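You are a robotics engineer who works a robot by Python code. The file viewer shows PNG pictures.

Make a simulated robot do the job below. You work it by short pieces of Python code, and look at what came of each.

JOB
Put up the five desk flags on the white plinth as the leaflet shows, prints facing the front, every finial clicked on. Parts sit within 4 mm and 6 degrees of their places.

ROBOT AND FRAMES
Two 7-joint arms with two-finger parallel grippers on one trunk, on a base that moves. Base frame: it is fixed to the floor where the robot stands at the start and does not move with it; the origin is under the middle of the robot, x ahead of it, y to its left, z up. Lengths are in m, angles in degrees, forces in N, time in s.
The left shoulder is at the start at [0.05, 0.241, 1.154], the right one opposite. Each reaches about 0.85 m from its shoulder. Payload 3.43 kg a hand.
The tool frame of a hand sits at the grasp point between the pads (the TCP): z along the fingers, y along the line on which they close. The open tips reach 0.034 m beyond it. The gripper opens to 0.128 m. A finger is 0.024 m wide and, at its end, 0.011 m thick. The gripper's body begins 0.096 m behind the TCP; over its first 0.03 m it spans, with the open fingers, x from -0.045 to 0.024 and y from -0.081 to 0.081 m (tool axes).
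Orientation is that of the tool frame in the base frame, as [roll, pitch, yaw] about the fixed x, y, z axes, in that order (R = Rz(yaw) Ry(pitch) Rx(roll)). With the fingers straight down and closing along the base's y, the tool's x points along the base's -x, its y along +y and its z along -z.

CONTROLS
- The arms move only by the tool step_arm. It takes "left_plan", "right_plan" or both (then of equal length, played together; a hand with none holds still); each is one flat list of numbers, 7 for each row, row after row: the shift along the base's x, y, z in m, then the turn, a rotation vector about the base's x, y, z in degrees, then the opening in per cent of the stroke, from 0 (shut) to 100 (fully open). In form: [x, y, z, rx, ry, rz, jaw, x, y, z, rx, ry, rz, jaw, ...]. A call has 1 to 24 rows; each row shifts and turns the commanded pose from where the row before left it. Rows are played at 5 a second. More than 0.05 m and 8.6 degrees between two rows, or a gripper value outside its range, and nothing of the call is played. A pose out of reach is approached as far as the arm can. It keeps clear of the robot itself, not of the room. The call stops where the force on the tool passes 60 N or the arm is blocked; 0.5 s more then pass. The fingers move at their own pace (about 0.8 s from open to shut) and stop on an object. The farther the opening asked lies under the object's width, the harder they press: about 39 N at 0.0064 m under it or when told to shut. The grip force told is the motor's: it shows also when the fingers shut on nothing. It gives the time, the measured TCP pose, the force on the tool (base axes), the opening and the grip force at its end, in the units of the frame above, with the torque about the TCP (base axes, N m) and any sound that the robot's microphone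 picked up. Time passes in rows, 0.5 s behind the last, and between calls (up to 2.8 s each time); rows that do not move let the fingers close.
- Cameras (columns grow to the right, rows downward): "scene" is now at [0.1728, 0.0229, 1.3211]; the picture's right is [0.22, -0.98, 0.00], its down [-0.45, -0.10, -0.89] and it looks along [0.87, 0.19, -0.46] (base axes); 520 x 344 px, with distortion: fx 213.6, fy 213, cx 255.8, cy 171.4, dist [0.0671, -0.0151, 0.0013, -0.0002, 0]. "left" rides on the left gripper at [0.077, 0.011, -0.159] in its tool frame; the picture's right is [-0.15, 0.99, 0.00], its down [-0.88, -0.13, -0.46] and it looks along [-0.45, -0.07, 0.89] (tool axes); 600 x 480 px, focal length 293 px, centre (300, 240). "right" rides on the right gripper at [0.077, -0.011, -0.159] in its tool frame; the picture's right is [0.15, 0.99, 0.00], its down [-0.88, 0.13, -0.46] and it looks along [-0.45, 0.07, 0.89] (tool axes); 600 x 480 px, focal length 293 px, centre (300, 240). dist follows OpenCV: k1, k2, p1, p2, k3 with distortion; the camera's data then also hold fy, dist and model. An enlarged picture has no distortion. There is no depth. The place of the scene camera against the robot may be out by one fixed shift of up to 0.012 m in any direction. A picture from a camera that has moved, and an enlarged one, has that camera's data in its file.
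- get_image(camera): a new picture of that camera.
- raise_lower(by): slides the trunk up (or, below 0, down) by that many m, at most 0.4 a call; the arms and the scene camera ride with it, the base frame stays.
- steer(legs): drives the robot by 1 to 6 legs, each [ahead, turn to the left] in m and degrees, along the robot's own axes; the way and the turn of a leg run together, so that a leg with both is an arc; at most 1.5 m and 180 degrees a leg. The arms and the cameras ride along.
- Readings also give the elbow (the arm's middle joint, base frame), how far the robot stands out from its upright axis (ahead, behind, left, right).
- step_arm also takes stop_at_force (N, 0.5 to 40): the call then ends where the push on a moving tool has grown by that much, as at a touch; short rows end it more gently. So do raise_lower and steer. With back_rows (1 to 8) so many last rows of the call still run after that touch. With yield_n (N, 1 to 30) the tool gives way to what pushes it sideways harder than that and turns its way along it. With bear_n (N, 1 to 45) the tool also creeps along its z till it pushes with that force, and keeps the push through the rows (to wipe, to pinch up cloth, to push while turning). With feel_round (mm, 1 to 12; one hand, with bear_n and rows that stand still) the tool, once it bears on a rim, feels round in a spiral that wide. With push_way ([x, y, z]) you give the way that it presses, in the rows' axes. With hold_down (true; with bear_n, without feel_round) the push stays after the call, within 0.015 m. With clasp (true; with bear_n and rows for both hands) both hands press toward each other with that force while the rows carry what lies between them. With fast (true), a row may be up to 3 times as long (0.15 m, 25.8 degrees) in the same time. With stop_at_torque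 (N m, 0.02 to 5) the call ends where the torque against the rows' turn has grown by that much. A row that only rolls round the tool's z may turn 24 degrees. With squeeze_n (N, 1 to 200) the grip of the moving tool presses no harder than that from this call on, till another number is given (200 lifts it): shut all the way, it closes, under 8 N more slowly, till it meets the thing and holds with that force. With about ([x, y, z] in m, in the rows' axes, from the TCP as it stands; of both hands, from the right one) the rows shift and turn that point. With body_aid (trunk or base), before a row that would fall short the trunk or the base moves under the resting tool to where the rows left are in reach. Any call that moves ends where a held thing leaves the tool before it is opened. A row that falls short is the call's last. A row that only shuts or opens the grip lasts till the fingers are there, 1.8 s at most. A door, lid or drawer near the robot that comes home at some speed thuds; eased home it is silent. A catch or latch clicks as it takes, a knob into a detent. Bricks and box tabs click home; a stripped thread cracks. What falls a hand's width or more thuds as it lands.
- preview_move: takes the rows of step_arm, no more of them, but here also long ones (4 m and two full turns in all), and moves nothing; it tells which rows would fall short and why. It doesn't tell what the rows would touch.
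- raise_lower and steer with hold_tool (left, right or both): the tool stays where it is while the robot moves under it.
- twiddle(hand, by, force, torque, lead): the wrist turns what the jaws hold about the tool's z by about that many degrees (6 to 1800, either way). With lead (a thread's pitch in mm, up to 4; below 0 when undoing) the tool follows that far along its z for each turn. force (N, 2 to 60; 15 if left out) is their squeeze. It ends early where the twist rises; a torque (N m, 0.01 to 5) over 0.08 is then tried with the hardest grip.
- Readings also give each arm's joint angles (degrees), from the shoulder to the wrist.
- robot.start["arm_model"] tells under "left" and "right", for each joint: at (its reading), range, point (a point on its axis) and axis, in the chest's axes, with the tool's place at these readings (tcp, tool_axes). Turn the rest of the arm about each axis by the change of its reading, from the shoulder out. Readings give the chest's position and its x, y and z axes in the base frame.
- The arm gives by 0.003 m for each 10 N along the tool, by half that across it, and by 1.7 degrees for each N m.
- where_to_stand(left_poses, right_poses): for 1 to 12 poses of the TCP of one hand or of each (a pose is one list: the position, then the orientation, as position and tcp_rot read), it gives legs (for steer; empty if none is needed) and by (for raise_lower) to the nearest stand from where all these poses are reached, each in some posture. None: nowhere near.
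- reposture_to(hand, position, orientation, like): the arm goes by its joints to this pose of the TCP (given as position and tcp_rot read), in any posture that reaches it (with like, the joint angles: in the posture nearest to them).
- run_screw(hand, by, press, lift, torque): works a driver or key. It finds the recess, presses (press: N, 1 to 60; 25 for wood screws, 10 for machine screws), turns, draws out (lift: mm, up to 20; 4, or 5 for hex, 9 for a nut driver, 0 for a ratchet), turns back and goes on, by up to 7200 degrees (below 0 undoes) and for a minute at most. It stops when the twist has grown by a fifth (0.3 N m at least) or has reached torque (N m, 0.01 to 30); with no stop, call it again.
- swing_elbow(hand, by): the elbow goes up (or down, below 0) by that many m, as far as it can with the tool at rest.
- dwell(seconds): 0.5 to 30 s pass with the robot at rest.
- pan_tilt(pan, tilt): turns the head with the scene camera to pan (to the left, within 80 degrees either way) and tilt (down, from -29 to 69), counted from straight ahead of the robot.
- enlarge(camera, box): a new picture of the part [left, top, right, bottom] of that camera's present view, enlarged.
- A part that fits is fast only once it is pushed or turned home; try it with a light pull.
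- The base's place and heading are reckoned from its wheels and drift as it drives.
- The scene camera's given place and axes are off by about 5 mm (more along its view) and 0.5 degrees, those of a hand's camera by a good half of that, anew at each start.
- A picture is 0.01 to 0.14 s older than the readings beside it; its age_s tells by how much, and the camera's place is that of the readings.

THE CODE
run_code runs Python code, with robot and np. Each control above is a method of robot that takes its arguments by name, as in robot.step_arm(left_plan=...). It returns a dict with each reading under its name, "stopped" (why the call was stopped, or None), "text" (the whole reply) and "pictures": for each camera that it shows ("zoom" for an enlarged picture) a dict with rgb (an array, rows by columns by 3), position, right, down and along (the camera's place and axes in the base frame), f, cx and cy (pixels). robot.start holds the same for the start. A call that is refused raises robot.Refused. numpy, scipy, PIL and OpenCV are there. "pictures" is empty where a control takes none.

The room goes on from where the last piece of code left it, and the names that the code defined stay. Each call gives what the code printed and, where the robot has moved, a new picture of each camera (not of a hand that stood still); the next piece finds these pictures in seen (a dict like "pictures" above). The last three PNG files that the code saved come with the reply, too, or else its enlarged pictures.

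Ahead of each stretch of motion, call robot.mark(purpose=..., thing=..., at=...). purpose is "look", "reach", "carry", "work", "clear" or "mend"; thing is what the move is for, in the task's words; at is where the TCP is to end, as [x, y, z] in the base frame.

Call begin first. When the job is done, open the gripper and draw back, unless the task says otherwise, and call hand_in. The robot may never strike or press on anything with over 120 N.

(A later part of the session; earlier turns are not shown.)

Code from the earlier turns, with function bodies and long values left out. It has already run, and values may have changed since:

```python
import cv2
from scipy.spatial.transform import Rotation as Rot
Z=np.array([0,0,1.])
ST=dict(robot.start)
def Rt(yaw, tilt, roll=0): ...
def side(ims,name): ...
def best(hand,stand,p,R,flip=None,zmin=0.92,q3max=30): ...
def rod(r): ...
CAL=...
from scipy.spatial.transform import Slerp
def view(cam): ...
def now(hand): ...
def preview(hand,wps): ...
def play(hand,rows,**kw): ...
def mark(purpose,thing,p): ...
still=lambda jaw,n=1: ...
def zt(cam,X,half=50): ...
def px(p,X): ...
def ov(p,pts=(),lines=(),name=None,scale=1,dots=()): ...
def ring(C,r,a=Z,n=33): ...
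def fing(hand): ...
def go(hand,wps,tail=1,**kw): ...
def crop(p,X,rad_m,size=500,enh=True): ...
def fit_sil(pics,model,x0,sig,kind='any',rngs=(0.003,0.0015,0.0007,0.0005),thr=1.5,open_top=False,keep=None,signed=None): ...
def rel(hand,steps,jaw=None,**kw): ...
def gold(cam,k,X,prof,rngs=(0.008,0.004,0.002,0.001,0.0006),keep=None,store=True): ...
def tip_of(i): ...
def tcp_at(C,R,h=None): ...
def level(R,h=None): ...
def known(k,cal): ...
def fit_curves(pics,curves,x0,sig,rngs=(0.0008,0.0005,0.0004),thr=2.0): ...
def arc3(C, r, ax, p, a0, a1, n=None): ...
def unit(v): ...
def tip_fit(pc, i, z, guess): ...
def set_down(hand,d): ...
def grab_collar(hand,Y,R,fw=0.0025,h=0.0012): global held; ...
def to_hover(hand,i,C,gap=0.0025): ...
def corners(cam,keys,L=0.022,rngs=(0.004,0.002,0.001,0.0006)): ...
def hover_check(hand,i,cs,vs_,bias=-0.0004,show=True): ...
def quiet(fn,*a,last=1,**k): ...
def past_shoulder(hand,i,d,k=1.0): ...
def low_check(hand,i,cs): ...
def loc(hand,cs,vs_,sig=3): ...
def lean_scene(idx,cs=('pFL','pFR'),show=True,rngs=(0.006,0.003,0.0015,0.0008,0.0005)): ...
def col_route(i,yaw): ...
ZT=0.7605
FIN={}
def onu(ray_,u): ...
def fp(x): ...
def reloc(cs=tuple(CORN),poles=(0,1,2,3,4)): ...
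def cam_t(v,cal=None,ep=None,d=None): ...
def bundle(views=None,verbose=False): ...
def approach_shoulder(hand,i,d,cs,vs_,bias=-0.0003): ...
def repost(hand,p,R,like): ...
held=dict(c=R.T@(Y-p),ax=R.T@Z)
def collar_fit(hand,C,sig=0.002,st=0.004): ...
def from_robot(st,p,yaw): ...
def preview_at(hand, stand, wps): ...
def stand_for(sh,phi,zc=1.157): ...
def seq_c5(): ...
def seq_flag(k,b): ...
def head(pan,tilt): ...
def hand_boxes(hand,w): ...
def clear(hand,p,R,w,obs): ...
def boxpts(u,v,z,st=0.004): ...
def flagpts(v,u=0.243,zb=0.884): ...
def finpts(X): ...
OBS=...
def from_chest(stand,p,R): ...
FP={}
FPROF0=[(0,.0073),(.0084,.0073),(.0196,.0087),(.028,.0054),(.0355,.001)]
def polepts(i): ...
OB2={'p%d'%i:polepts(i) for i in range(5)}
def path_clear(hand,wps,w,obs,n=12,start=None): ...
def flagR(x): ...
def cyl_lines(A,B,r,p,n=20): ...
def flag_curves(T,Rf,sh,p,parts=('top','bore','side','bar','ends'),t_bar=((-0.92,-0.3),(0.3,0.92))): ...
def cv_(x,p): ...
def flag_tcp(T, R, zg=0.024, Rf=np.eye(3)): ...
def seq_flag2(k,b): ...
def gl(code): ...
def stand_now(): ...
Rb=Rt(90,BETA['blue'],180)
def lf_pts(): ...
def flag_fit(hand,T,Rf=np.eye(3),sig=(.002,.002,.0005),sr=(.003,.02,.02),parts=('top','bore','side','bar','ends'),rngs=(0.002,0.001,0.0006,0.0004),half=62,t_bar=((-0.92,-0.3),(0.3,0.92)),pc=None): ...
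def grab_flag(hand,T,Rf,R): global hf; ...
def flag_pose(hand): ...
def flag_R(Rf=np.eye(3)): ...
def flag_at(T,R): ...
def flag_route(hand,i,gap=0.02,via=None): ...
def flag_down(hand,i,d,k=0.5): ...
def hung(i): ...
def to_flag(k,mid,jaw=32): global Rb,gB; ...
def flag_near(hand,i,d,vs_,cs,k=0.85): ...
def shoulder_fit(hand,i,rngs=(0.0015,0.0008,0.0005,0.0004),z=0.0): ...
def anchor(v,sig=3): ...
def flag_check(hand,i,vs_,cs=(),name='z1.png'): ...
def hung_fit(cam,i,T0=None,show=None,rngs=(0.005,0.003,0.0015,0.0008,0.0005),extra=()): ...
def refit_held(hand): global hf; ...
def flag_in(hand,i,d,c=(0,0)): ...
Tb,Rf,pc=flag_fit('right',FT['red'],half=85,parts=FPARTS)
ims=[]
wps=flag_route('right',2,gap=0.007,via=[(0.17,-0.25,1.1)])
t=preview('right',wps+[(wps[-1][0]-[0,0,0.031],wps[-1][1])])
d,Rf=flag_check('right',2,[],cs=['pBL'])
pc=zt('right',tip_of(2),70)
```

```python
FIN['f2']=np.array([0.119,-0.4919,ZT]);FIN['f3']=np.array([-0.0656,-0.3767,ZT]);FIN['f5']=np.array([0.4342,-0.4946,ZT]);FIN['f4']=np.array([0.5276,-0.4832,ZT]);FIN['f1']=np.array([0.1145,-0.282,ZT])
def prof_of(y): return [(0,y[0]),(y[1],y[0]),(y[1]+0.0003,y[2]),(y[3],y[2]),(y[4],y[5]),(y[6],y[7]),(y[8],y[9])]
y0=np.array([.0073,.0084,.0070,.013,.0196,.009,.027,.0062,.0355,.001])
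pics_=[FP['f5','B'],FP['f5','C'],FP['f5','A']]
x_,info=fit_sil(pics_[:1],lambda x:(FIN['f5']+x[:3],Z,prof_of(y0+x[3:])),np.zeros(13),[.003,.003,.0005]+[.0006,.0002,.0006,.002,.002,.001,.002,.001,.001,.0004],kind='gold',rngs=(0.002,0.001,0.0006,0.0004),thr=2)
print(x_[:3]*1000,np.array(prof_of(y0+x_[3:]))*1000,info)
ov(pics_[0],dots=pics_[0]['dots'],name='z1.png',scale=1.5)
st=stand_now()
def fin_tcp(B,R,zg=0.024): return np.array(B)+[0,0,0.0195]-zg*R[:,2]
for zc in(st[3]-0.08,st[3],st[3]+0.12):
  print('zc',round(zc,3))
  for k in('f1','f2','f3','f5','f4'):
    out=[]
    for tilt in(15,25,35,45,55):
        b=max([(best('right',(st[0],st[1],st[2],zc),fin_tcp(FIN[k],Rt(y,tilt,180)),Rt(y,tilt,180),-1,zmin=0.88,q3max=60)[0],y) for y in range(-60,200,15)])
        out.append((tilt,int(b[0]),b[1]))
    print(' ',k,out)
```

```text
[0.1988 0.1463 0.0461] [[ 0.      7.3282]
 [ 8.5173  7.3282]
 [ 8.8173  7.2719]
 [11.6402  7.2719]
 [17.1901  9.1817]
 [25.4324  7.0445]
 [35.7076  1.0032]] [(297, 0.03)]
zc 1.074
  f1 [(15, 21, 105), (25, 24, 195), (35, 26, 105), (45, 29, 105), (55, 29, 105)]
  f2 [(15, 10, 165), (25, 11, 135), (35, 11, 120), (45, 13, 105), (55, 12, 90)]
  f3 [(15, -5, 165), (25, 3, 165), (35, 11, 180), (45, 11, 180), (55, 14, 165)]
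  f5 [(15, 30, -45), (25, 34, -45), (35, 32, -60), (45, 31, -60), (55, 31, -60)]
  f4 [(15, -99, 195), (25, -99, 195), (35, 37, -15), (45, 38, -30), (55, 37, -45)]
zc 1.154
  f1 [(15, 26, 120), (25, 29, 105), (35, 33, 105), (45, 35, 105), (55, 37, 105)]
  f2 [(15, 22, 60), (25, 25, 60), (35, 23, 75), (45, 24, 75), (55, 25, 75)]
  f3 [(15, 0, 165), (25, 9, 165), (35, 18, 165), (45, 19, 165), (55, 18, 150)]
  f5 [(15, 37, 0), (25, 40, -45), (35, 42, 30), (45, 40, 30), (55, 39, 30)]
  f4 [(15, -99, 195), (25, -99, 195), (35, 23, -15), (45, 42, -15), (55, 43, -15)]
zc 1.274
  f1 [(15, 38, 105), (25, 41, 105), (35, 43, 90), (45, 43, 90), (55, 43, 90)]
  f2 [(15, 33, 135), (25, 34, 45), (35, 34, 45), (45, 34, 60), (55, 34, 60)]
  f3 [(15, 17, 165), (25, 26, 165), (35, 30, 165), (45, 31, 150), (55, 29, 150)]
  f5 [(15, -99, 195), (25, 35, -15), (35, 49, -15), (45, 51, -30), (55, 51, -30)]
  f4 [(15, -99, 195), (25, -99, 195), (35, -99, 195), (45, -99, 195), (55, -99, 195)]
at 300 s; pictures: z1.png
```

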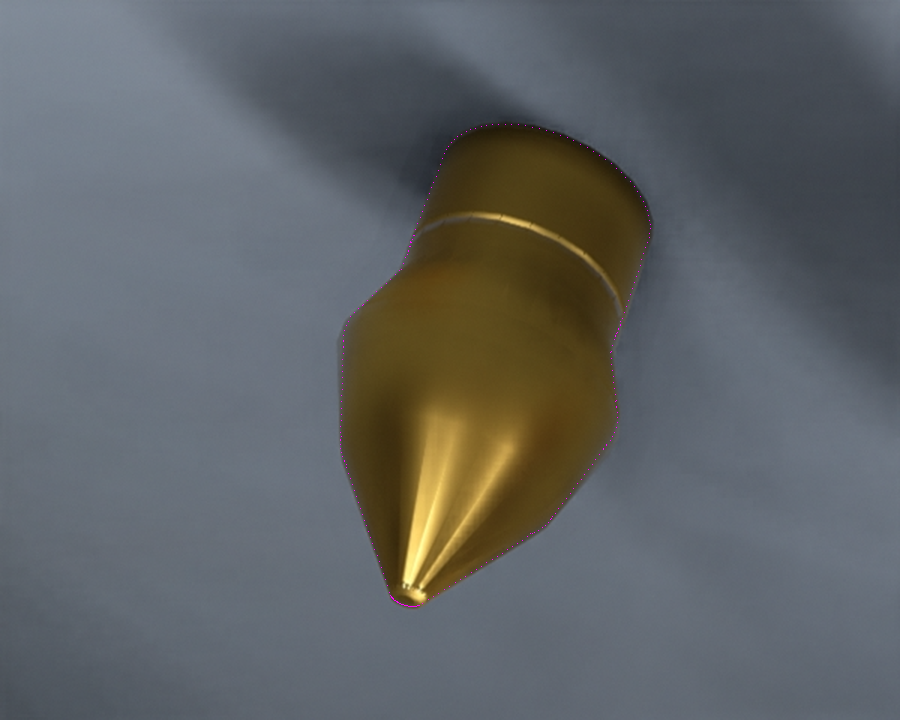

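```python
FPROF=[(0,0.00733),(0.0116,0.0073),(0.0172,0.00918),(0.0254,0.00704),(0.0357,0.001)]
def fin_tcp(B,R,zg=0.024): return np.array(B)+[0,0,0.0172]-zg*R[:,2]
OB2.pop('red');OB2['hung2']=hung(2)
def topfin(i): V=known('V%d'%i,CAL);return boxpts((V[0]-.009,V[0]+.009),(V[1]-.009,V[1]+.009),(V[2]+0.014,V[2]+0.05))
OB2['rack']=OBS['rack'];OB2['plinth']=boxpts((-.035,.035),(-.24,.24),(0.79,0.796),0.01)
for i in range(5):
    B=known('V%d'%i,CAL)+[0,0,0.014];ob={'t%d'%j:topfin(j) for j in range(5) if j!=i};ob.update({'hung%d'%j:OB2['hung%d'%j] for j in range(5) if j!=i})
    for tilt in(25,35,45):
        row=[]
        for y in range(-30,196,15):
            R=Rt(y,tilt,180);g=fin_tcp(B,R);s=min(best('right',st,g+[0,0,h],R,-1,q3max=30)[0] for h in(0,0.06))
            c=min(x[0] for x in clear('right',g,R,0.04,ob).values());row.append('%d:%d/%d'%(y,s,c*1000))
        print('h',i,tilt,' '.join(row))
for k in('f1','f2','f3','f5','f4'):
    ob={j:finpts(FIN[j]) for j in FIN if j!=k};ob.update({j:OB2[j] for j in('rack','plinth','hung4','leaflet')})
    for tilt in(25,35,45):
        row=[]
        for y in range(-30,196,15):
            R=Rt(y,tilt,180);g=fin_tcp(FIN[k],R);s=min(best('right',st,g+[0,0,h],R,-1,zmin=0.88,q3max=60)[0] for h in(0,0.08))
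            c=min(x[0] for x in clear('right',g,R,0.04,ob).values());row.append('%d:%d/%d'%(y,s,c*1000))
        print(k,tilt,' '.join(row))
```

```text
h 0 25 -30:-99/17 -15:-10/12 0:0/5 15:6/0 30:12/7 45:18/16 60:23/23 75:26/14 90:28/17 105:29/21 120:27/13 135:22/2 150:15/2 165:-99/8 180:-99/14 195:-99/17
h 0 35 -30:-99/16 -15:-16/13 0:-2/5 15:6/0 30:13/2 45:21/10 60:27/13 75:33/3 90:36/0 105:37/14 120:34/7 135:29/0 150:20/0 165:-99/8 180:-99/16 195:-99/16
h 0 45 -30:-99/16 -15:-98/14 0:-5/4 15:4/0 30:13/0 45:22/4 60:31/0 75:38/0 90:42/0 105:43/5 120:41/0 135:34/0 150:23/0 165:-99/9 180:-99/19 195:-99/16
h 1 25 -30:8/17 -15:13/12 0:18/5 15:23/0 30:28/7 45:34/16 60:38/23 75:38/29 90:40/26 105:44/21 120:41/13 135:36/2 150:30/2 165:24/8 180:17/14 195:9/17
h 1 35 -30:2/16 -15:8/13 0:14/5 15:21/0 30:28/2 45:30/10 60:27/13 75:27/22 90:31/20 105:37/14 120:45/7 135:40/0 150:30/0 165:22/8 180:11/16 195:-99/16
h 1 45 -30:-3/16 -15:3/14 0:10/4 15:17/0 30:20/0 45:19/4 60:19/0 75:19/5 90:23/12 105:31/5 120:41/0 135:41/0 150:30/0 165:19/9 180:4/19 195:-99/16
h 2 25 -30:21/46 -15:24/46 0:23/45 15:22/46 30:20/46 45:21/49 60:20/57 75:21/61 90:24/62 105:28/58 120:34/52 135:32/48 150:28/46 165:23/45 180:18/47 195:14/45
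h 2 35 -30:15/42 -15:15/43 0:13/45 15:4/43 30:2/42 45:8/44 60:10/53 75:12/62 90:16/64 105:22/59 120:30/53 135:34/44 150:28/42 165:21/43 180:14/46 195:7/43
h 2 45 -30:8/39 -15:8/40 0:4/44 15:-8/40 30:-11/39 45:-2/40 60:2/47 75:3/55 90:9/60 105:17/55 120:27/47 135:35/40 150:28/39 165:18/40 180:10/45 195:1/40
h 3 25 -30:23/7 -15:14/0 0:8/5 15:7/12 30:4/17 45:1/19 60:1/24 75:3/32 90:7/38 105:12/40 120:17/34 135:23/27 150:29/20 165:26/17 180:22/14 195:18/8
h 3 35 -30:16/2 -15:2/0 0:-7/5 15:-8/13 30:-3/16 45:-6/18 60:-7/24 75:-4/32 90:1/38 105:8/40 120:16/34 135:24/27 150:27/19 165:22/16 180:18/16 195:14/8
h 3 45 -30:9/0 -15:-3/0 0:-15/4 15:-17/14 30:-11/16 45:-14/18 60:-15/24 75:-10/32 90:-3/38 105:6/40 120:16/34 135:26/27 150:26/19 165:19/16 180:13/19 195:8/9
h 4 25 -30:3/7 -15:-1/0 0:-6/5 15:-11/12 30:-13/17 45:-14/19 60:-12/24 75:-8/32 90:-3/38 105:1/40 120:7/34 135:12/27 150:17/20 165:22/17 180:24/14 195:22/8
h 4 35 -30:4/2 -15:-3/0 0:-10/5 15:-17/13 30:-98/16 45:-98/18 60:-19/24 75:-13/32 90:-6/38 105:1/40 120:9/34 135:16/27 150:17/19 165:23/16 180:19/16 195:17/8
h 4 45 -30:2/0 -15:-10/0 0:-25/4 15:-98/14 30:-98/16 45:-98/18 60:-98/24 75:-98/32 90:-98/38 105:-98/40 120:11/34 135:18/27 150:17/19 165:19/16 180:15/19 195:12/9
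f1 25 -30:6/0 -15:1/0 0:-1/0 15:-2/5 30:-1/30 45:1/36 60:6/40 75:12/42 90:18/49 105:24/48 120:21/46 135:18/48 150:16/53 165:17/56 180:21/59 195:24/60
f1 35 -30:4/0 -15:-2/0 0:-6/0 15:-8/5 30:-6/29 45:-1/36 60:5/40 75:12/44 90:20/48 105:28/46 120:23/43 135:18/42 150:17/45 165:19/22 180:24/24 195:19/27
f1 45 -30:4/0 -15:-2/0 0:-8/0 15:-10/5 30:-8/12 45:-2/35 60:5/41 75:15/16 90:24/14 105:31/25 120:25/19 135:19/19 150:16/19 165:21/3 180:17/0 195:15/0
f2 25 -30:2/68 -15:2/75 0:-98/83 15:-98/75 30:-98/68 45:-98/63 60:-98/55 75:-98/51 90:-98/48 105:3/43 120:9/42 135:11/44 150:9/49 165:7/57 180:8/68 195:6/60
f2 35 -30:-3/50 -15:-3/63 0:-98/83 15:-98/75 30:-98/68 45:-98/63 60:-98/58 75:-98/53 90:-98/48 105:6/42 120:11/38 135:10/38 150:8/42 165:5/48 180:4/57 195:4/51
f2 45 -30:-6/17 -15:-6/43 0:-2/82 15:-98/75 30:-98/68 45:-98/63 60:-98/61 75:-98/54 90:-98/48 105:14/40 120:11/33 135:8/31 150:5/32 165:7/37 180:6/40 195:3/29
f3 25 -30:-98/77 -15:-98/81 0:-98/91 15:-98/96 30:-98/105 45:-98/112 60:-98/120 75:-98/127 90:-98/123 105:-98/114 120:-1/96 135:1/82 150:2/84 165:3/78 180:3/69 195:2/50
f3 35 -30:-98/77 -15:-98/90 0:-98/93 15:-98/100 30:-98/106 45:-16/111 60:-98/119 75:-98/126 90:-98/122 105:-98/112 120:5/71 135:9/49 150:10/50 165:11/63 180:11/67 195:8/46
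f3 45 -30:-34/82 -15:-21/90 0:-19/95 15:-17/103 30:-15/106 45:-13/111 60:-18/119 75:-98/126 90:-98/120 105:-98/102 120:9/54 135:9/18 150:10/17 165:11/43 180:11/50 195:8/12
f5 25 -30:31/54 -15:31/62 0:32/69 15:32/67 30:31/60 45:22/52 60:-99/47 75:-99/38 90:-99/35 105:-99/32 120:-99/27 135:-99/29 150:-99/34 165:-99/45 180:-99/53 195:-99/51
f5 35 -30:35/52 -15:36/52 0:37/52 15:38/55 30:35/59 45:31/52 60:-99/48 75:-99/41 90:-99/36 105:-99/32 120:-99/25 135:-99/23 150:-99/27 165:-99/36 180:-99/42 195:-99/41
f5 45 -30:36/19 -15:39/19 0:38/19 15:39/28 30:40/59 45:32/52 60:-99/48 75:-99/44 90:-99/37 105:-99/32 120:-99/24 135:-99/16 150:-99/18 165:-99/25 180:-99/30 195:-99/29
f4 25 -30:-99/34 -15:-99/45 0:-99/53 15:-99/51 30:-99/43 45:-99/33 60:-99/27 75:-99/29 90:-99/34 105:-99/36 120:-99/40 135:-99/48 150:-99/54 165:-99/62 180:-99/69 195:-99/67
f4 35 -30:-99/27 -15:23/36 0:20/42 15:-99/41 30:-99/34 45:-99/25 60:-99/23 75:-99/27 90:-99/34 105:-99/38 120:-99/43 135:-99/49 150:-99/54 165:-99/61 180:-99/69 195:-99/67
f4 45 -30:33/18 -15:42/25 0:40/30 15:27/29 30:-99/23 45:-99/16 60:-99/18 75:-99/26 90:-99/34 105:-99/39 120:-99/46 135:-99/49 150:-99/54 165:-99/61 180:-99/69 195:-99/67
at 300 s; pictures: none, as the robot has not moved
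```

```python
def fin_tcp(B,R,zg=0.027): return np.array(B)+[0,0,0.0172]-zg*R[:,2]
for k in FIN: OB2[k]=finpts(FIN[k])
def to_fin(k,Rg,mids,place,jaw=28,up=0.055):
    global gF
    p,R=now('right');gF=fin_tcp(FIN[k],Rg);sl=Slerp([0,1],Rot.from_matrix([R,Rg]))
    wps=[(p+[0,0,up],R)]+[(m,sl(f).as_matrix(),jaw) for m,f in mids]+[(gF+[0,0,0.09],Rg,jaw),(gF+[0,0,0.018],Rg)]
    t=preview('right',wps+[(gF,Rg),(gF+[0,0,0.1],Rg)]+place);print(t)
    c=path_clear('right',wps+[(gF,Rg)],0.04,{j:OB2[j] for j in OB2 if j!=k});print(c)
    return wps,t.startswith('every')
def place_seq(i,Rp,via=()):
    g=fin_tcp(known('V%d'%i,CAL)+[0,0,0.014],Rp);return list(via)+[(g+[0,0,0.06],Rp),(g,Rp)]
Rg=Rt(120,30,180);Rp=Rt(128,30,180)
wps,ok=to_fin('f1',Rg,[((0.12,-0.08,1.08),0.5)],place_seq(3,Rp,[((0.1,-0.17,1.05),Rp)]))
```

```text
every row is in reach
[(0.005, 'hung2', 'tip-1', np.float64(0.0)), (0.026, 'p2', 'tip1', np.float64(0.18)), (0.061, 'hung4', 'fin1', np.float64(0.64)), (0.05, 'rack', 'fin-1', np.float64(1.0)), (0.045, 'rack', 'fin-1', np.float64(0.82))]
at 300 s; pictures: scene
```

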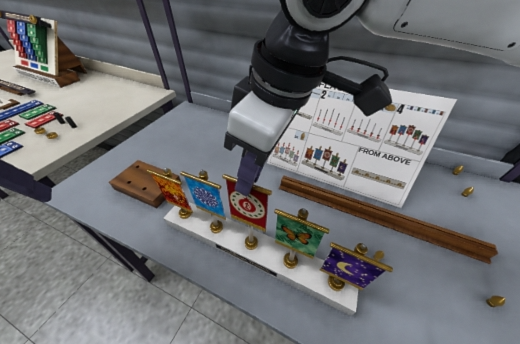

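```python
p,R=now('right');mark('clear','red flag',p+[0,0,0.055])
r=play('right',still(38,1))
mark('reach','first finial',gF)
r=go('right',wps,rnd=0.03,tail=2)
Y,pc=gold('right','f1',FIN['f1'],FPROF,store=False)
ov(crop(pc,Y+[0,0,0.017],0.04,450,False),[Y],fing('right'),dots=pc['dots'],name='z2.png')
p,R=now('right');print((fin_tcp(Y,R)-p)*1000)
T_,Rf_,pc=hung_fit('scene',2,T0=known('V2',CAL)+[-0.003,0,0.0143],rngs=(0.003,0.002,0.0012,0.0008,0.0005));ov(crop(pc,T_,0.055,500,False),[tip_of(2)],dots=pc['dots'],name='z1.png')
```

```text
t 300.6 stop: None {'left_mean force': [0.3, 0.04, 0.18], 'right_mean force': [-0.17, 0.06, 0.22], "right joints allow a turn about the tool's z of": [150.0, -200.0]} 
  p [-0.0033 -0.005   1.0455] F [0.8 0.1 0.6] M [-0.04 -0.03 -0.03] w 0.0487 0.0 q [102.5, 31.9, -80.9, 113.0, 99.5, -87.0, 26.3] zc 1.1538
t 304.7 stop: None {'left_mean force': [0.19, -0.48, -0.1], 'right_mean force': [0.03, 0.24, -0.24], "right joints allow a turn about the tool's z of": [250.0, -90.0]} 
  p [ 0.1207 -0.2949  0.8176] F [ 0.   0.  -0.7] M [ 0.    0.   -0.01] w 0.0357 0.1 q [61.1, 88.8, -85.1, 106.9, 114.5, -59.1, -81.9] zc 1.1516
  rows 19 err mm [-0.6 -1.2 -1.5] deg [-0.07  0.1  -0.01]
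right f1 [ 0.1162 -0.2814  0.7605] [(257, 0.1)]
[  2.2865   1.8802 -16.4924]
scene flag 2 ring top off [-0.88  0.08  0.23] rot [ 0.38 -3.15  0.21] [(164, 164, 0.038)]
at 305 s; pictures: scene, right, z2.png, z1.png
```

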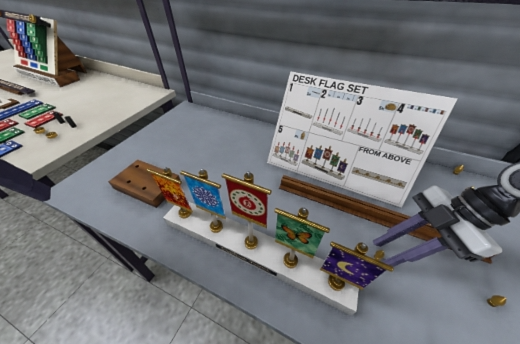

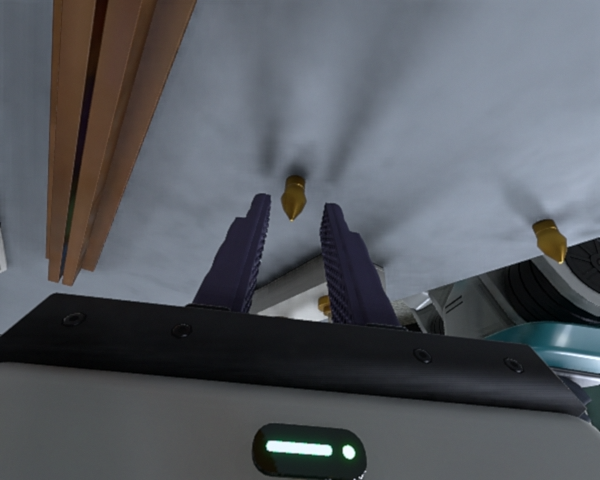

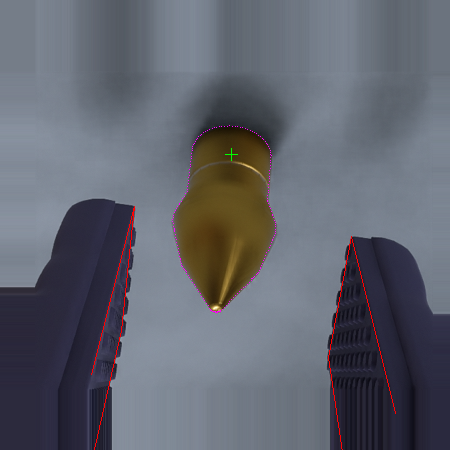

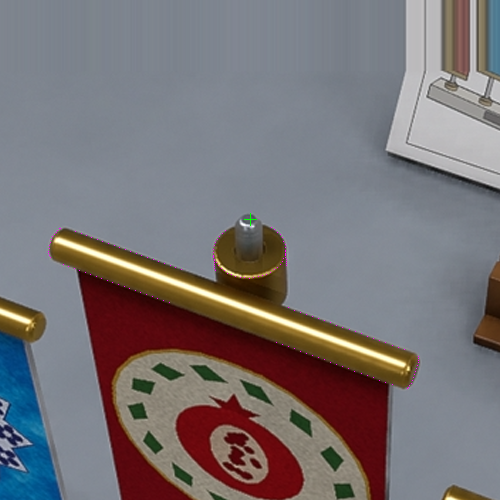

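```python
def fin_lower(hand,Y):
    p,R=now(hand);d=fin_tcp(Y,R)-p
    r=rel(hand,[(d[0]*.7,d[1]*.7,d[2]*.4),(d[0]*.3,d[1]*.3,d[2]*.38),(0,0,d[2]*.22),(0,0,0)])
    Y2,pc=gold(hand,'f',Y,FPROF,rngs=(0.003,0.0015,0.0008,0.0005),store=False);p,R=now(hand)
    c=R.T@(Y2+[0,0,0.0172]-p);print('ridge in tool',(c*1000).round(2))
    ov(crop(pc,Y2+[0,0,0.017],0.03,450,False),[Y2],fing(hand),dots=pc['dots'],name='z2.png');return Y2,c
Y,c=fin_lower('right',Y)
```

```text
t 305.6 stop: None {"right joints allow a turn about the tool's z of": [250.0, -80.0]} 
  p [ 0.1225 -0.2929  0.8017] F [-0.5 -0.1 -0.1] M [ 0.01 -0.01  0.02] w 0.0357 0.1 q [59.7, 87.1, -86.0, 105.1, 114.4, -57.2, -83.2] zc 1.1516
right f [ 0.1159 -0.2808  0.7605] [(263, 0.06)]
ridge in tool [ 0.06 -0.45 27.68]
at 306 s; pictures: scene, right, z2.png
```

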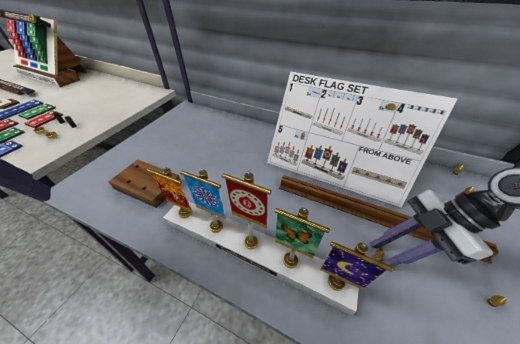

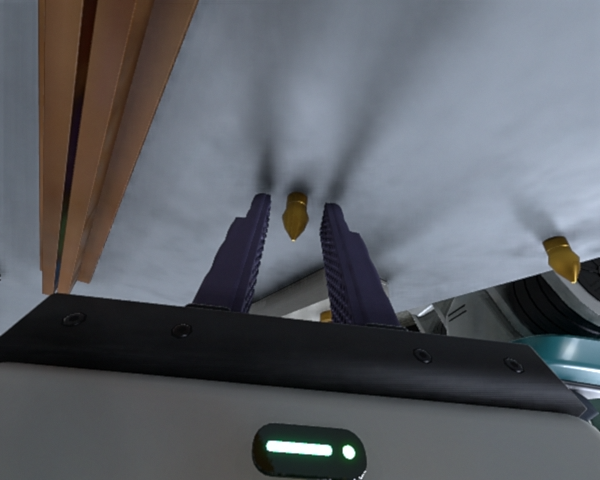

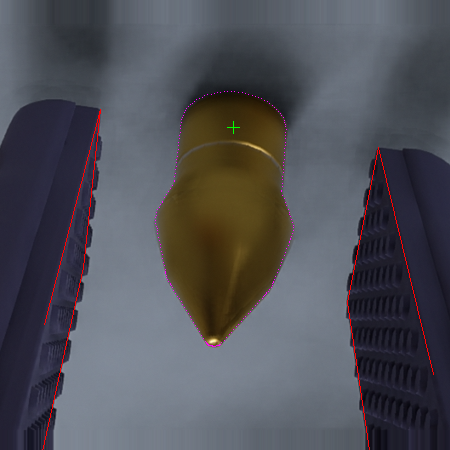

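```python
def fin_fit(hand,B,ax,sig=(.001,.001,.0004),sa=0.06,rngs=(0.002,0.001,0.0006,0.0004)):
    # pose about the ridge centre; skip edges near the pads
    pc=zt(hand,B+0.012*ax,50);M=B+0.0172*ax;p,R=now(hand)
    def model(x):
        a=unit(ax+[x[3],x[4],0]);return (M+x[:3]-0.0172*a,a,FPROF)
    x,info=fit_sil([pc],model,np.zeros(5),list(sig)+[sa,sa],kind='gold',rngs=rngs,thr=2)
    B2,a,_=model(x);print('fin fit',(x[:3]*1000).round(2),np.degrees(x[3:]).round(2),info);return B2,a,pc
def fin_close(hand,Y):
    global held
    r=play(hand,still(0,1));p,R=now(hand)
    B,ax,pc=fin_fit(hand,Y,Z,sig=(.001,.001,.0003))
    held=dict(c=R.T@(B-p),ax=R.T@ax);print('ridge in tool',(R.T@(B+0.0172*ax-p)*1000).round(2),'axis',np.degrees(ax[:2]).round(2))
    ov(crop(pc,B+[0,0,0.017],0.028,500,False),[B],dots=pc['dots'],name='z2.png')
fin_close('right',Y)
```

```text
t 306.4 stop: None {'left_mean force': [0.21, 0.05, -0.03], 'right_mean force': [-0.08, 0.01, -0.16], "right joints allow a turn about the tool's z of": [250.0, -80.0]} 
  p [ 0.1225 -0.2928  0.8017] F [-0.3 -0.2  0.3] M [0.   0.01 0.01] w 0.0166 39.1 q [59.6, 87.1, -85.9, 105.1, 114.4, -57.2, -83.2] zc 1.1516
fin fit [-0.62  0.56 -0.35] [ 0.21 -0.05] [(244, 0.06)]
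ridge in tool [-0.39 -0.13 28.33] axis [ 0.21 -0.05]
at 306 s; pictures: scene, right, z2.png
```

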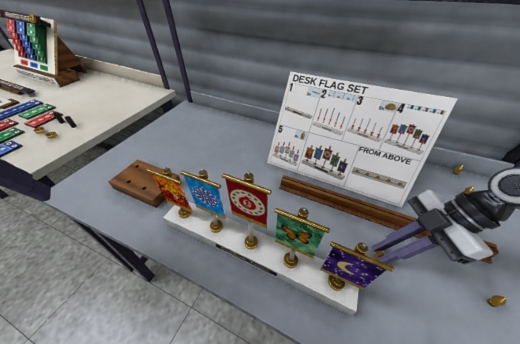

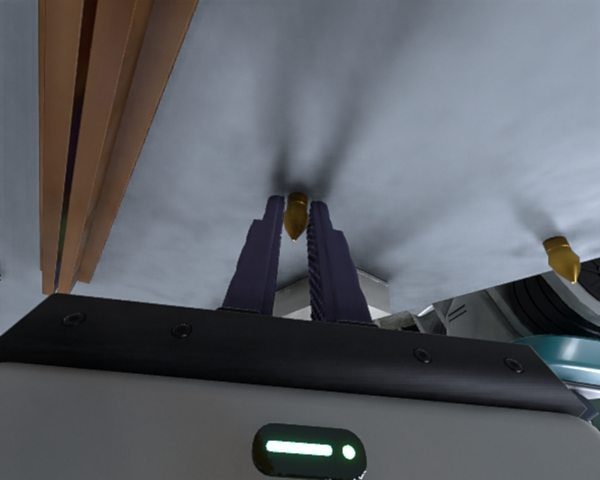

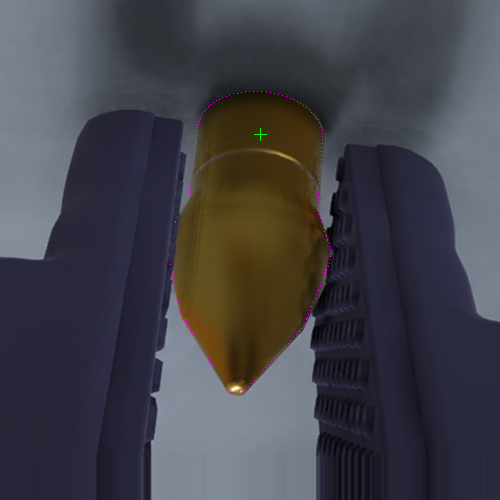

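```python
held['c']=held['c']+np.array([0.0002,0,-0.0003])
TIPS={}
def tip_scene(i,guess):
    quiet(lambda:(corners('scene',('pFL','pFR')),anchor(view('scene'),1)),last=0)
    pc=zt('scene',guess,43);tp=tip_fit(pc,i,tip_of(i)[2],guess);print('tip',i,((tp-tip_of(i))*1000).round(2));return tp,pc
ims=[]
for i,g_ in enumerate([(-2.2,-0.9),(-0.3,-0.15),(-0.6,0.1),(-4.4,-0.2),(-2.4,0.2)]):
    TIPS[i],pc=tip_scene(i,tip_of(i)+np.r_[g_,0]/1000);ims.append(ov(crop(pc,TIPS[i],0.012,220,False),dots=pc['dots']))
side(ims,'z1.png')
def fin_route(i,Rp0,vias,gap=0.006):
    p,R=now('right');Rp=level(Rp0);g=tcp_at(TIPS[i]+[0,0,gap],Rp);sl=Slerp([0,1],Rot.from_matrix([R,Rp]))
    wps=[(p+[0,0,0.06],R)]+[(m,sl(f).as_matrix()) for m,f in vias]+[(g+[0,0,0.04],Rp),(g,Rp)]
    t=preview('right',wps+[(g-[0,0,gap+0.015],Rp)]);print(t)
    print(path_clear('right',wps,0.018,{j:OB2[j] for j in OB2 if j not in('p%d'%i,)}))
    return wps,t.startswith('every')
OB2.pop('f1')
wps,ok=fin_route(3,Rt(128,30,180),[((0.09,-0.2,1.06),0.7)])
```

```text
scene pFL [0.28 0.09] (38, 38, 0.02) True
scene pFR [-0.01  0.04] (38, 38, 0.02) True
tip fit [(86, 86, 0.106)]
tip 0 [-1.95 -0.36  0.  ]
scene pFL [0.05 0.02] (38, 38, 0.02) True
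scene pFR [-0.03  0.01] (38, 38, 0.02) True
tip fit [(86, 86, 0.092)]
tip 1 [-0.64  0.03  0.  ]
scene pFL [0.04 0.01] (38, 38, 0.02) True
scene pFR [-0.02  0.01] (38, 38, 0.02) True
tip fit [(86, 86, 0.056)]
tip 2 [-0.49  0.58  0.  ]
scene pFL [0.05 0.01] (38, 38, 0.02) True
scene pFR [-0.02  0.01] (38, 38, 0.02) True
tip fit [(86, 86, 0.081)]
tip 3 [-4.07 -0.09  0.  ]
scene pFL [0.04 0.01] (38, 38, 0.02) True
scene pFR [-0.02  0.01] (38, 38, 0.02) True
tip fit [(85, 86, 0.081)]
tip 4 [-2.11  0.04  0.  ]
every row is in reach
[(0.053, 'rack', 'fin-1', np.float64(0.0)), (0.058, 'hung4', 'tip1', np.float64(0.73)), (0.052, 'hung2', 'tip-1', np.float64(1.0)), (0.022, 'hung3', 'tip-1', np.float64(1.0))]
at 306 s; pictures: scene, z1.png
```

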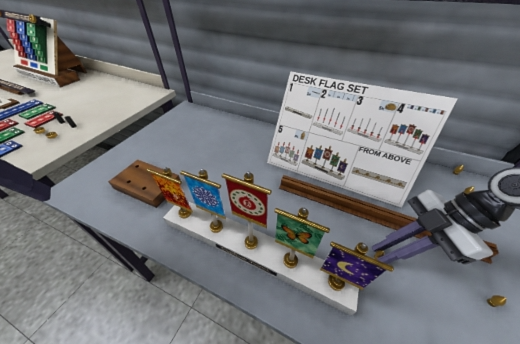

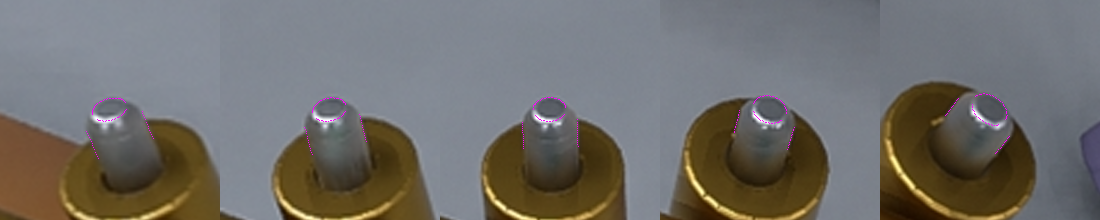

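```python
mark('carry','first finial',wps[-1][0]-[0,0,0.015])
r=go('right',wps,tail=2,vmax=0.04,vend=0.003,rnd=0.035)
def ring_tip_fit(pc,i,tp0,rngs=(0.0015,0.0008,0.0005,0.0004),dz=0.0,top=True):
    # tip shaft (lower part) and the flag ring's top rim
    def cv2_(x,p):
        tp=tp0+[x[0],x[1],dz];Rc=tp+[-0.0003,0,-0.0088];a=unit(np.array([-0.055,0,1]))
        cs=cyl_lines(tp-[0,0,0.002],tp-[0,0,0.008],0.003,p,12)+[arc3(Rc-0.0002*a,0.00795,a,p,-110,110,44)]
        return cs
    x,info=fit_curves([pc],cv2_,[0,0],[.003,.003],rngs=rngs);print('tip/ring',(x*1000).round(2),info);return tp0+[x[0],x[1],dz]
def fin_check(i,name='z1.png',scene=True):
    hand='right';p,R=now(hand);B0=p+R@held['c'];ax0=R@held['ax']
    B,ax,pc=fin_fit(hand,B0,ax0,sig=(.0004,.0004,.0004),sa=0.02,rngs=(0.001,0.0006,0.0004));dots=pc['dots']
    pt=zt(hand,TIPS[i],50);tp=ring_tip_fit(pt,i,TIPS[i])
    print('hand: base - tip',((B-tp)*1000).round(2),'axis',np.degrees(ax[:2]).round(2),'| FK base - known tip',((B-TIPS[i])*1000).round(2))
    ims=[ov(crop(pt,TIPS[i]+[0,0,0.008],0.024,480,False),[tp,B],dots=np.vstack([dots,pt['dots']]))]
    if scene:
        ps=zt('scene',TIPS[i]+[0,0,0.01],43);ims.append(ov(crop(ps,TIPS[i]+[0,0,0.012],0.03,480,False),[TIPS[i],B],[ring(B,0.0073)]))
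    side(ims,name);return B-tp,B,ax
d,B,ax=fin_check(3)
```

```text
t 309.9 stop: None {'left_mean force': [0.3, -0.11, 0.11], 'right_mean force': [0.16, 0.42, -0.16], "right joints allow a turn about the tool's z of": [210.0, -150.0]} 
  p [ 0.0058 -0.1088  1.0515] F [ 0.5  0.3 -0.5] M [ 0.01 -0.02  0.02] w 0.0166 39.1 q [91.3, 61.2, -70.1, 122.5, 117.2, -81.2, -30.0] zc 1.1522
  rows 17 err mm [1.3 0.7 0.2] deg [ 0.14 -0.09 -0.26]
fin fit [-0.7   0.82 -0.6 ] [0.06 0.08] [(244, 0.07)]
tip/ring [-0.38  0.42] [(67, 68, 0.088)]
hand: base - tip [1.06 1.21 5.64] axis [-0.03 -0.06] | FK base - known tip [0.68 1.63 5.64]
at 310 s; pictures: scene, right, z1.png
```

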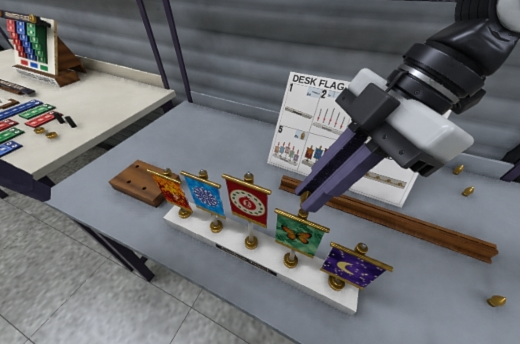

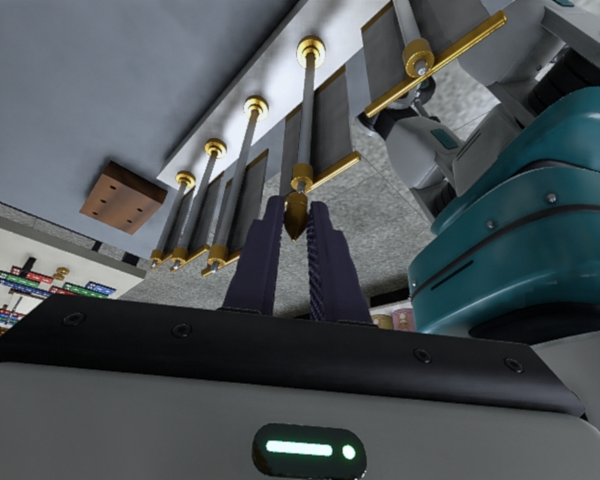

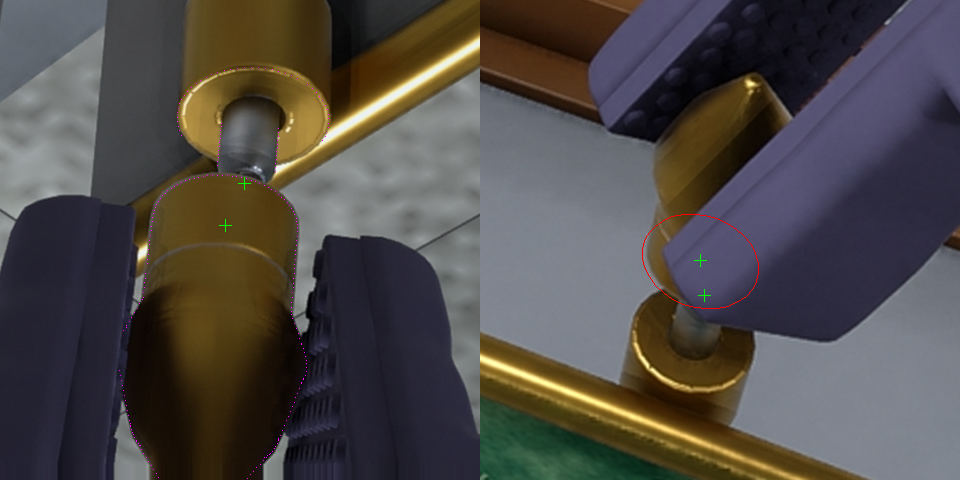

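```python
def finger_mask(pic,hand='right',grow=0.001):
    p,R=now(hand);w=ST[hand+'_grip_width']/2+0.0008;o=cam_t(pic['v'])[0];s=np.sign((o-p)@R[:,1])
    P=[p+R@np.array([a*(0.0125+grow),s*(w+b),z]) for a in(-1,1) for b,z in((0,0.034+grow),(0.012,0.034+grow),(0,-0.06),(0.025,-0.06),(0.017,0.02))]
    return cv2.convexHull(px(pic,np.array(P)).astype(np.float32))
def fin_check(i,name='z1.png',scene=True):
    hand='right';v=view(hand);v['d']=np.zeros(6)
    pt=zt(hand,TIPS[i]+[0,0,0.01],50);tp=ring_tip_fit(pt,i,TIPS[i]);rd=pt['dots']-(tp-TIPS[i]);v['d'][:3]=TIPS[i]-tp
    p,R=now(hand);B0=p+R@held['c'];ax0=R@held['ax'];M=B0+0.0172*ax0
    P=[pt]
    if scene:
        quiet(lambda:(corners('scene',('pFL','pFR')),anchor(view('scene'),1)),last=1)
        ps=zt('scene',TIPS[i]+[0,0,0.01],43);P.append(ps);hull=finger_mask(ps)
    def keep(pic,X3,uv):
        if pic is pt: return np.ones(len(uv),bool)
        return np.array([cv2.pointPolygonTest(hull,(float(a),float(b)),False)<0 for a,b in uv])&(X3[:,2]>B0[2]+0.002)
    def model(x):
        a=unit(ax0+[x[3],x[4],0]);return (M+x[:3]-0.0172*a,a,[(z+(x[5] if z>0.03 else -x[5] if z==0 else 0),r_+x[5]) for z,r_ in FPROF])
    x,info=fit_sil(P,model,np.zeros(6),[.0006,.0006,.0006,.015,.015,.00015],kind='gold',rngs=(0.0015,0.0008,0.0005),thr=2,keep=keep)
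    B,ax,_=model(x);d=B-TIPS[i]
    print('fit',(x[:3]*1000).round(2),round(x[5]*1000,2),info);print('base - tip',(d*1000).round(2),'held-only',((B0-TIPS[i])*1000).round(2),'axis',np.degrees(ax[:2]).round(2))
    ims=[ov(crop(pt,TIPS[i]+[0,0,0.012],0.026,480,False),[TIPS[i],B],dots=np.vstack([rd,pt['dots']]))]
    if scene: ims.append(ov(crop(ps,TIPS[i]+[0,0,0.012],0.03,480,False),[TIPS[i],B],dots=ps.get('dots',[])))
    side(ims,name);return d,B,ax
d,B,ax=fin_check(3)
```

```text
tip/ring [-0.37  0.42] [(67, 68, 0.087)]
scene pFR [0.01 0.03] (38, 38, 0.02) True
fit [-0.59  0.69 -0.46] -0.06 [(244, 0.05), (101, 0.13)]
base - tip [1.29 0.92 5.78] held-only [1.77 0.41 6.24] axis [-0.47  0.47]
at 310 s; pictures: z1.png
```

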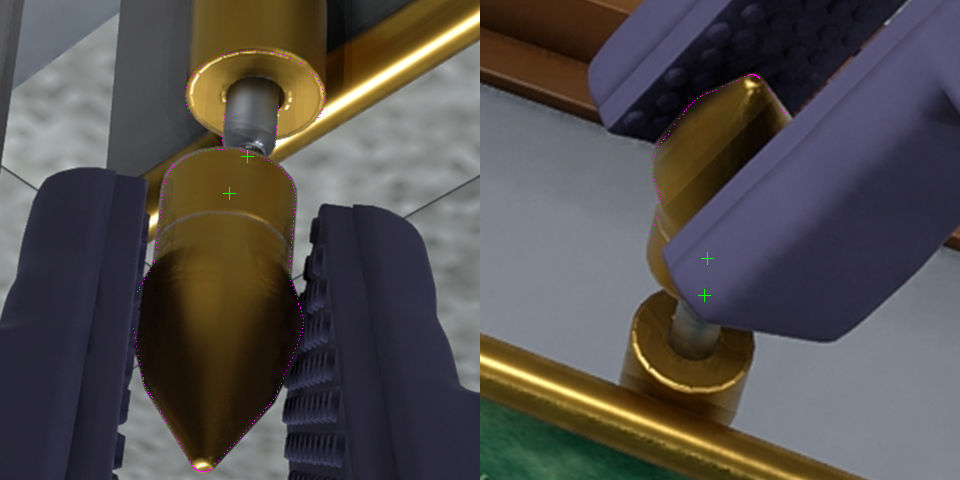

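```python
def fin_near(i,d,k=0.85,gap=0.002,scene=True):
    h=max(d[2]-gap,0)
    r=rel('right',[(-d[0]*k*.6,-d[1]*k*.6,-h*.5),(-d[0]*k*.4,-d[1]*k*.4,-h*.5),(0,0,0)])
    return quiet(fin_check,i,last=2,scene=scene)
p,R=now('right');held=dict(c=R.T@(B-p),ax=unit(held['ax']+R.T@ax))
d,B,ax=fin_near(3,d)
```

```text
t 310.6 stop: None {"right joints allow a turn about the tool's z of": [210.0, -150.0]} 
  p [ 0.0052 -0.1091  1.0485] F [0.  0.1 0.3] M [-0.01 -0.01 -0.01] w 0.0166 38.3 q [90.9, 61.4, -70.2, 122.9, 116.8, -80.8, -30.1] zc 1.1522
fit [-0.03  0.05  0.03] -0.07 [(244, 0.05), (101, 0.12)]
base - tip [0.44 0.61 2.83] held-only [0.37 0.7  2.8 ] axis [-0.66  0.54]
at 311 s; pictures: scene, right, z1.png
```

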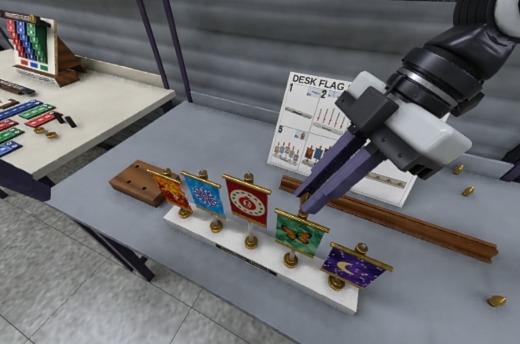

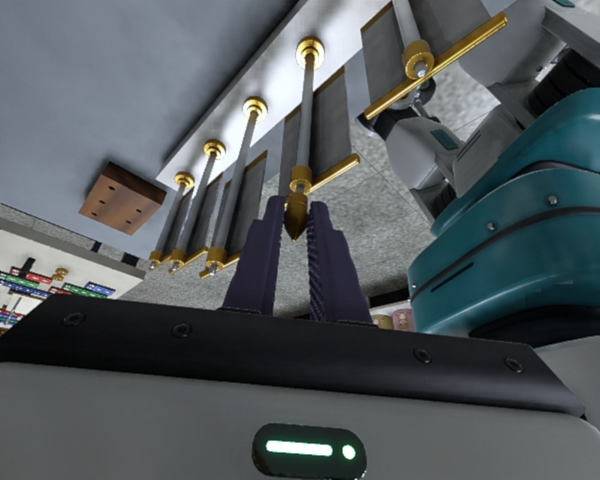

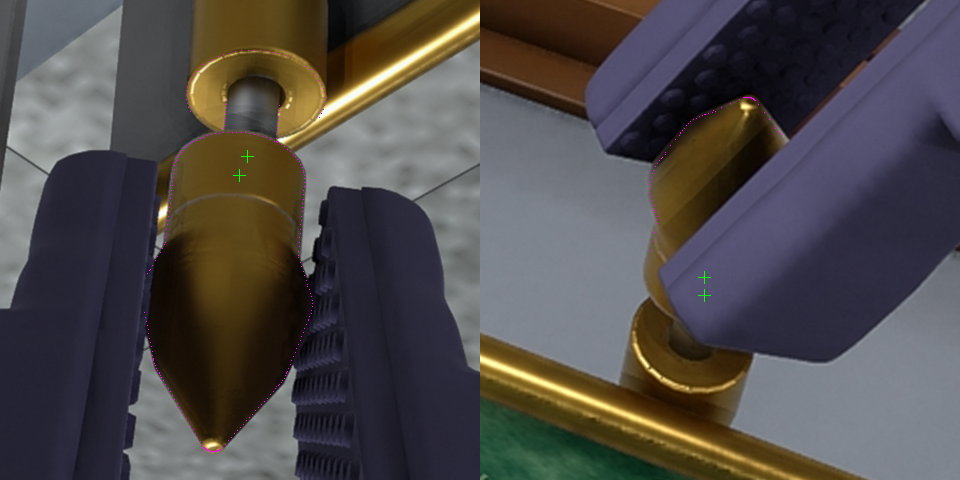

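```python
def fin_depth(i):
    p,R=now('right');e=p+R@held['c']-TIPS[i];print('base - tip (FK)',(e*1000).round(2));return e
def fin_on(i,d,k=0.6):
    h=max(d[2]-0.001,0.0003)
    rows=[(-d[0]*k,-d[1]*k,-h),(0,0,-0.0015),(0,0,-0.002),(0,0,-0.002),(0,0,-0.002),(0,0,-0.0015),(0,0,-0.0015),(0,0,-0.001),(0,0,0)]
    r=rel('right',rows,stop_at_force=3);fin_depth(i);return r
def fin_look(i,name='z1.png'):
    pt=zt('right',TIPS[i],50);ps=zt('scene',TIPS[i],43)
    side([ov(crop(pt,TIPS[i]+[0,0,0.003],0.026,480,False)),ov(crop(ps,TIPS[i]+[0,0,0.003],0.03,480,False))],name)
r=fin_on(3,d);print(r['text']);fin_look(3)
```

```text
t 312.9 stop: stopped in row 9 (right hand): the force on the tool changed by as much as was asked; the commanded pose now lies on the row's line, as far along as the tool got {"right joints allow a turn about the tool's z of": [210.0, -140.0], 'heard': 'snap', 'stopped in row 9 (right hand)': "the force on the tool changed by as much as was asked; the commanded pose now lies on the row's line, as far along as the tool got"} 
  p [ 0.0062 -0.1099  1.0371] F [ 0.7 -0.1  0.1] M [-0.01 -0.05  0.  ] w 0.0166 39.2 q [89.4, 62.0, -70.7, 123.6, 115.4, -79.8, -30.8] zc 1.1521
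base - tip (FK) [ 1.46  0.26 -8.67]
t: 312.9
left_position: [0.4052, 0.3047, 1.0303]
left_tcp_rot: [179.6, 20.2, -119.6]
left_ft_force: [0.9, -0.4, 0.7]
left_ft_torque: [0.0, -0.02, 0.0]
left_grip_width: 0.054
left_finger_force: 0.2
left_joint angles: [123.1, 69.6, -106.3, 125.1, -91.0, 87.7, -114.3]
left_elbow: [0.071, 0.244, 1.2157]
right_position: [0.699, -0.0472, 1.0376]
right_tcp_rot: [-179.5, 29.9, -36.6]
right_ft_force: [0.7, 0.1, 0.1]
right_ft_torque: [0.0, -0.05, 0.0]
right_grip_width: 0.0166
right_finger_force: 39.2
right_joint angles: [89.4, 62.0, -70.7, 123.6, 115.4, -79.8, -30.8]
right_elbow: [0.8819, -0.3932, 1.1588]
right joints allow a turn about the tool's z of: [210.0, -140.0]
trunk travel left (down, up): [-0.323, 0.078]
robot x, y, heading: [0.3606, -0.2174, 49.1]
stands out: [0.455, 0.28, 0.59, 0.572]
chest position: [0.3599, -0.2206, 1.1522]
chest axes: [[0.6576, 0.7533, 0.0], [-0.7533, 0.6576, 0.0], [0.0, 0.0, 1.0]]
head pan, tilt: [-7.9, 45.1]
heard: snap
stopped in row 9 (right hand): the force on the tool changed by as much as was asked; the commanded pose now lies on the row's line, as far along as the tool got
at 313 s; pictures: scene, right, z1.png
```

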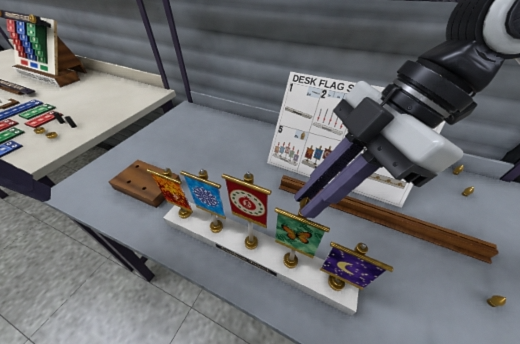

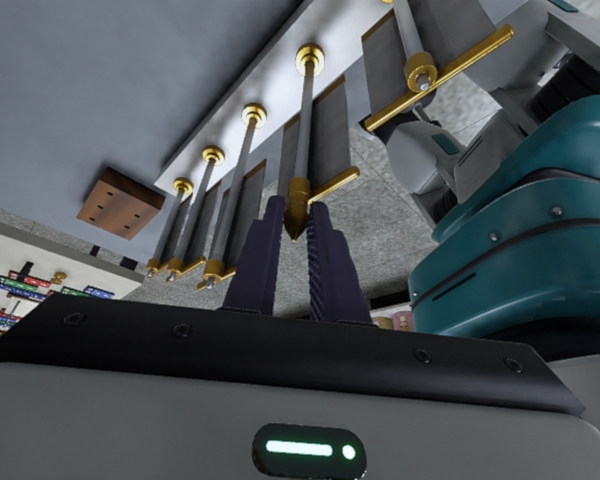

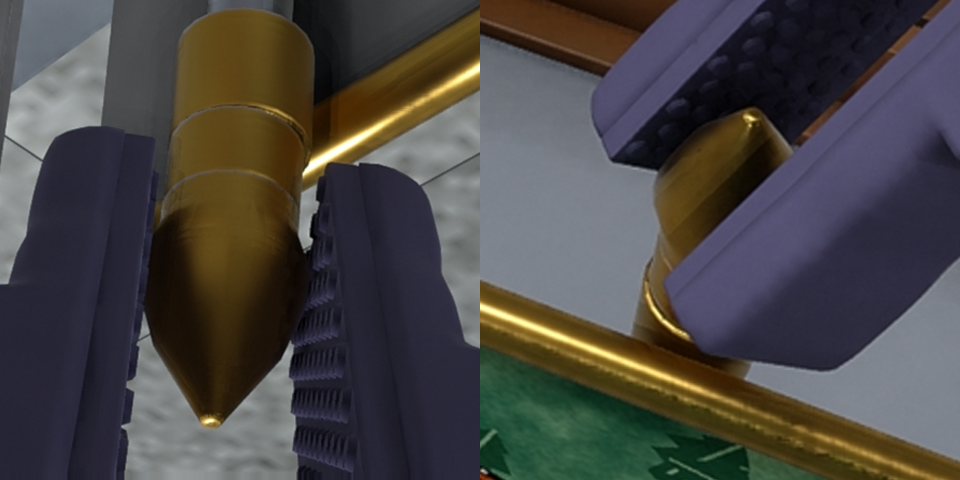

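```python
def about_rows(P,steps):
    # steps: (shift, rotvec deg) about table point P
    p,R=now('right');P=np.array(P,float);rows=[]
    for sft,w in steps:
        Q=rod(np.radians(w));p2=P+np.array(sft)+Q@(p-P);rows.append(tuple(p2-p)+tuple(w));p=p2;P=P+np.array(sft)
    return rows
def fin_state(i,name='z1.png',B0=None):
    # finial in hand and the flag's ring under it, from the hand camera; scene for the side view
    p,R=now('right');B=p+R@held['c'];V=known('V%d'%i,CAL)
    print('FK base - seat',((B-V-[0,0,0.0143])*1000).round(2),'axis',np.degrees((R@held['ax'])[:2]).round(2))
    pt=zt('right',B,50);ph=zt('right',known('h%d'%i,CAL)+[0,0,0.015],50);ps=zt('scene',B,43)
    side([ov(crop(pt,B,0.026,400,False),[B]),ov(crop(ph,known('h%d'%i,CAL)+[0,0,0.015],0.026,400,False),[known('h%d'%i,CAL)+[0,0,0.015]]),ov(crop(ps,V+[0,0,0.02],0.035,400,False),[V+[0,0,0.05]])],name)
    return B-V-[0,0,0.0143]
e=fin_state(3,'z2.png')+[0.0003,-0.0003,0]
p,R=now('right');B=p+R@held['c'];mark('work','first finial',p+[0,0,0.0025])
r=rel('right',about_rows(B,[((-e[0]*.3,-e[1]*.3,0.0015),(0,0.4,0)),((-e[0]*.5,-e[1]*.5,0.001),(0,0.9,0))])+[(0,0,0)]*2)
e=fin_state(3)
```

```text
FK base - seat [-2.62  0.16  0.03] axis [-0.51  0.14]
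t 313.9 stop: None {'left_mean force': [-0.12, -0.59, -0.08], 'right_mean force': [0.57, 0.5, -0.86], "right joints allow a turn about the tool's z of": [210.0, -140.0]} 
  p [ 0.0086 -0.1092  1.0397] F [ 1.2 -0.5 -1. ] M [ 0.03 -0.12  0.01] w 0.0166 39.2 q [89.1, 62.0, -70.4, 122.4, 116.5, -80.0, -31.7] zc 1.1522
FK base - seat [-0.97  1.04  2.88] axis [ 0.6  -0.12]
at 314 s; pictures: scene, z2.png, z1.png
```

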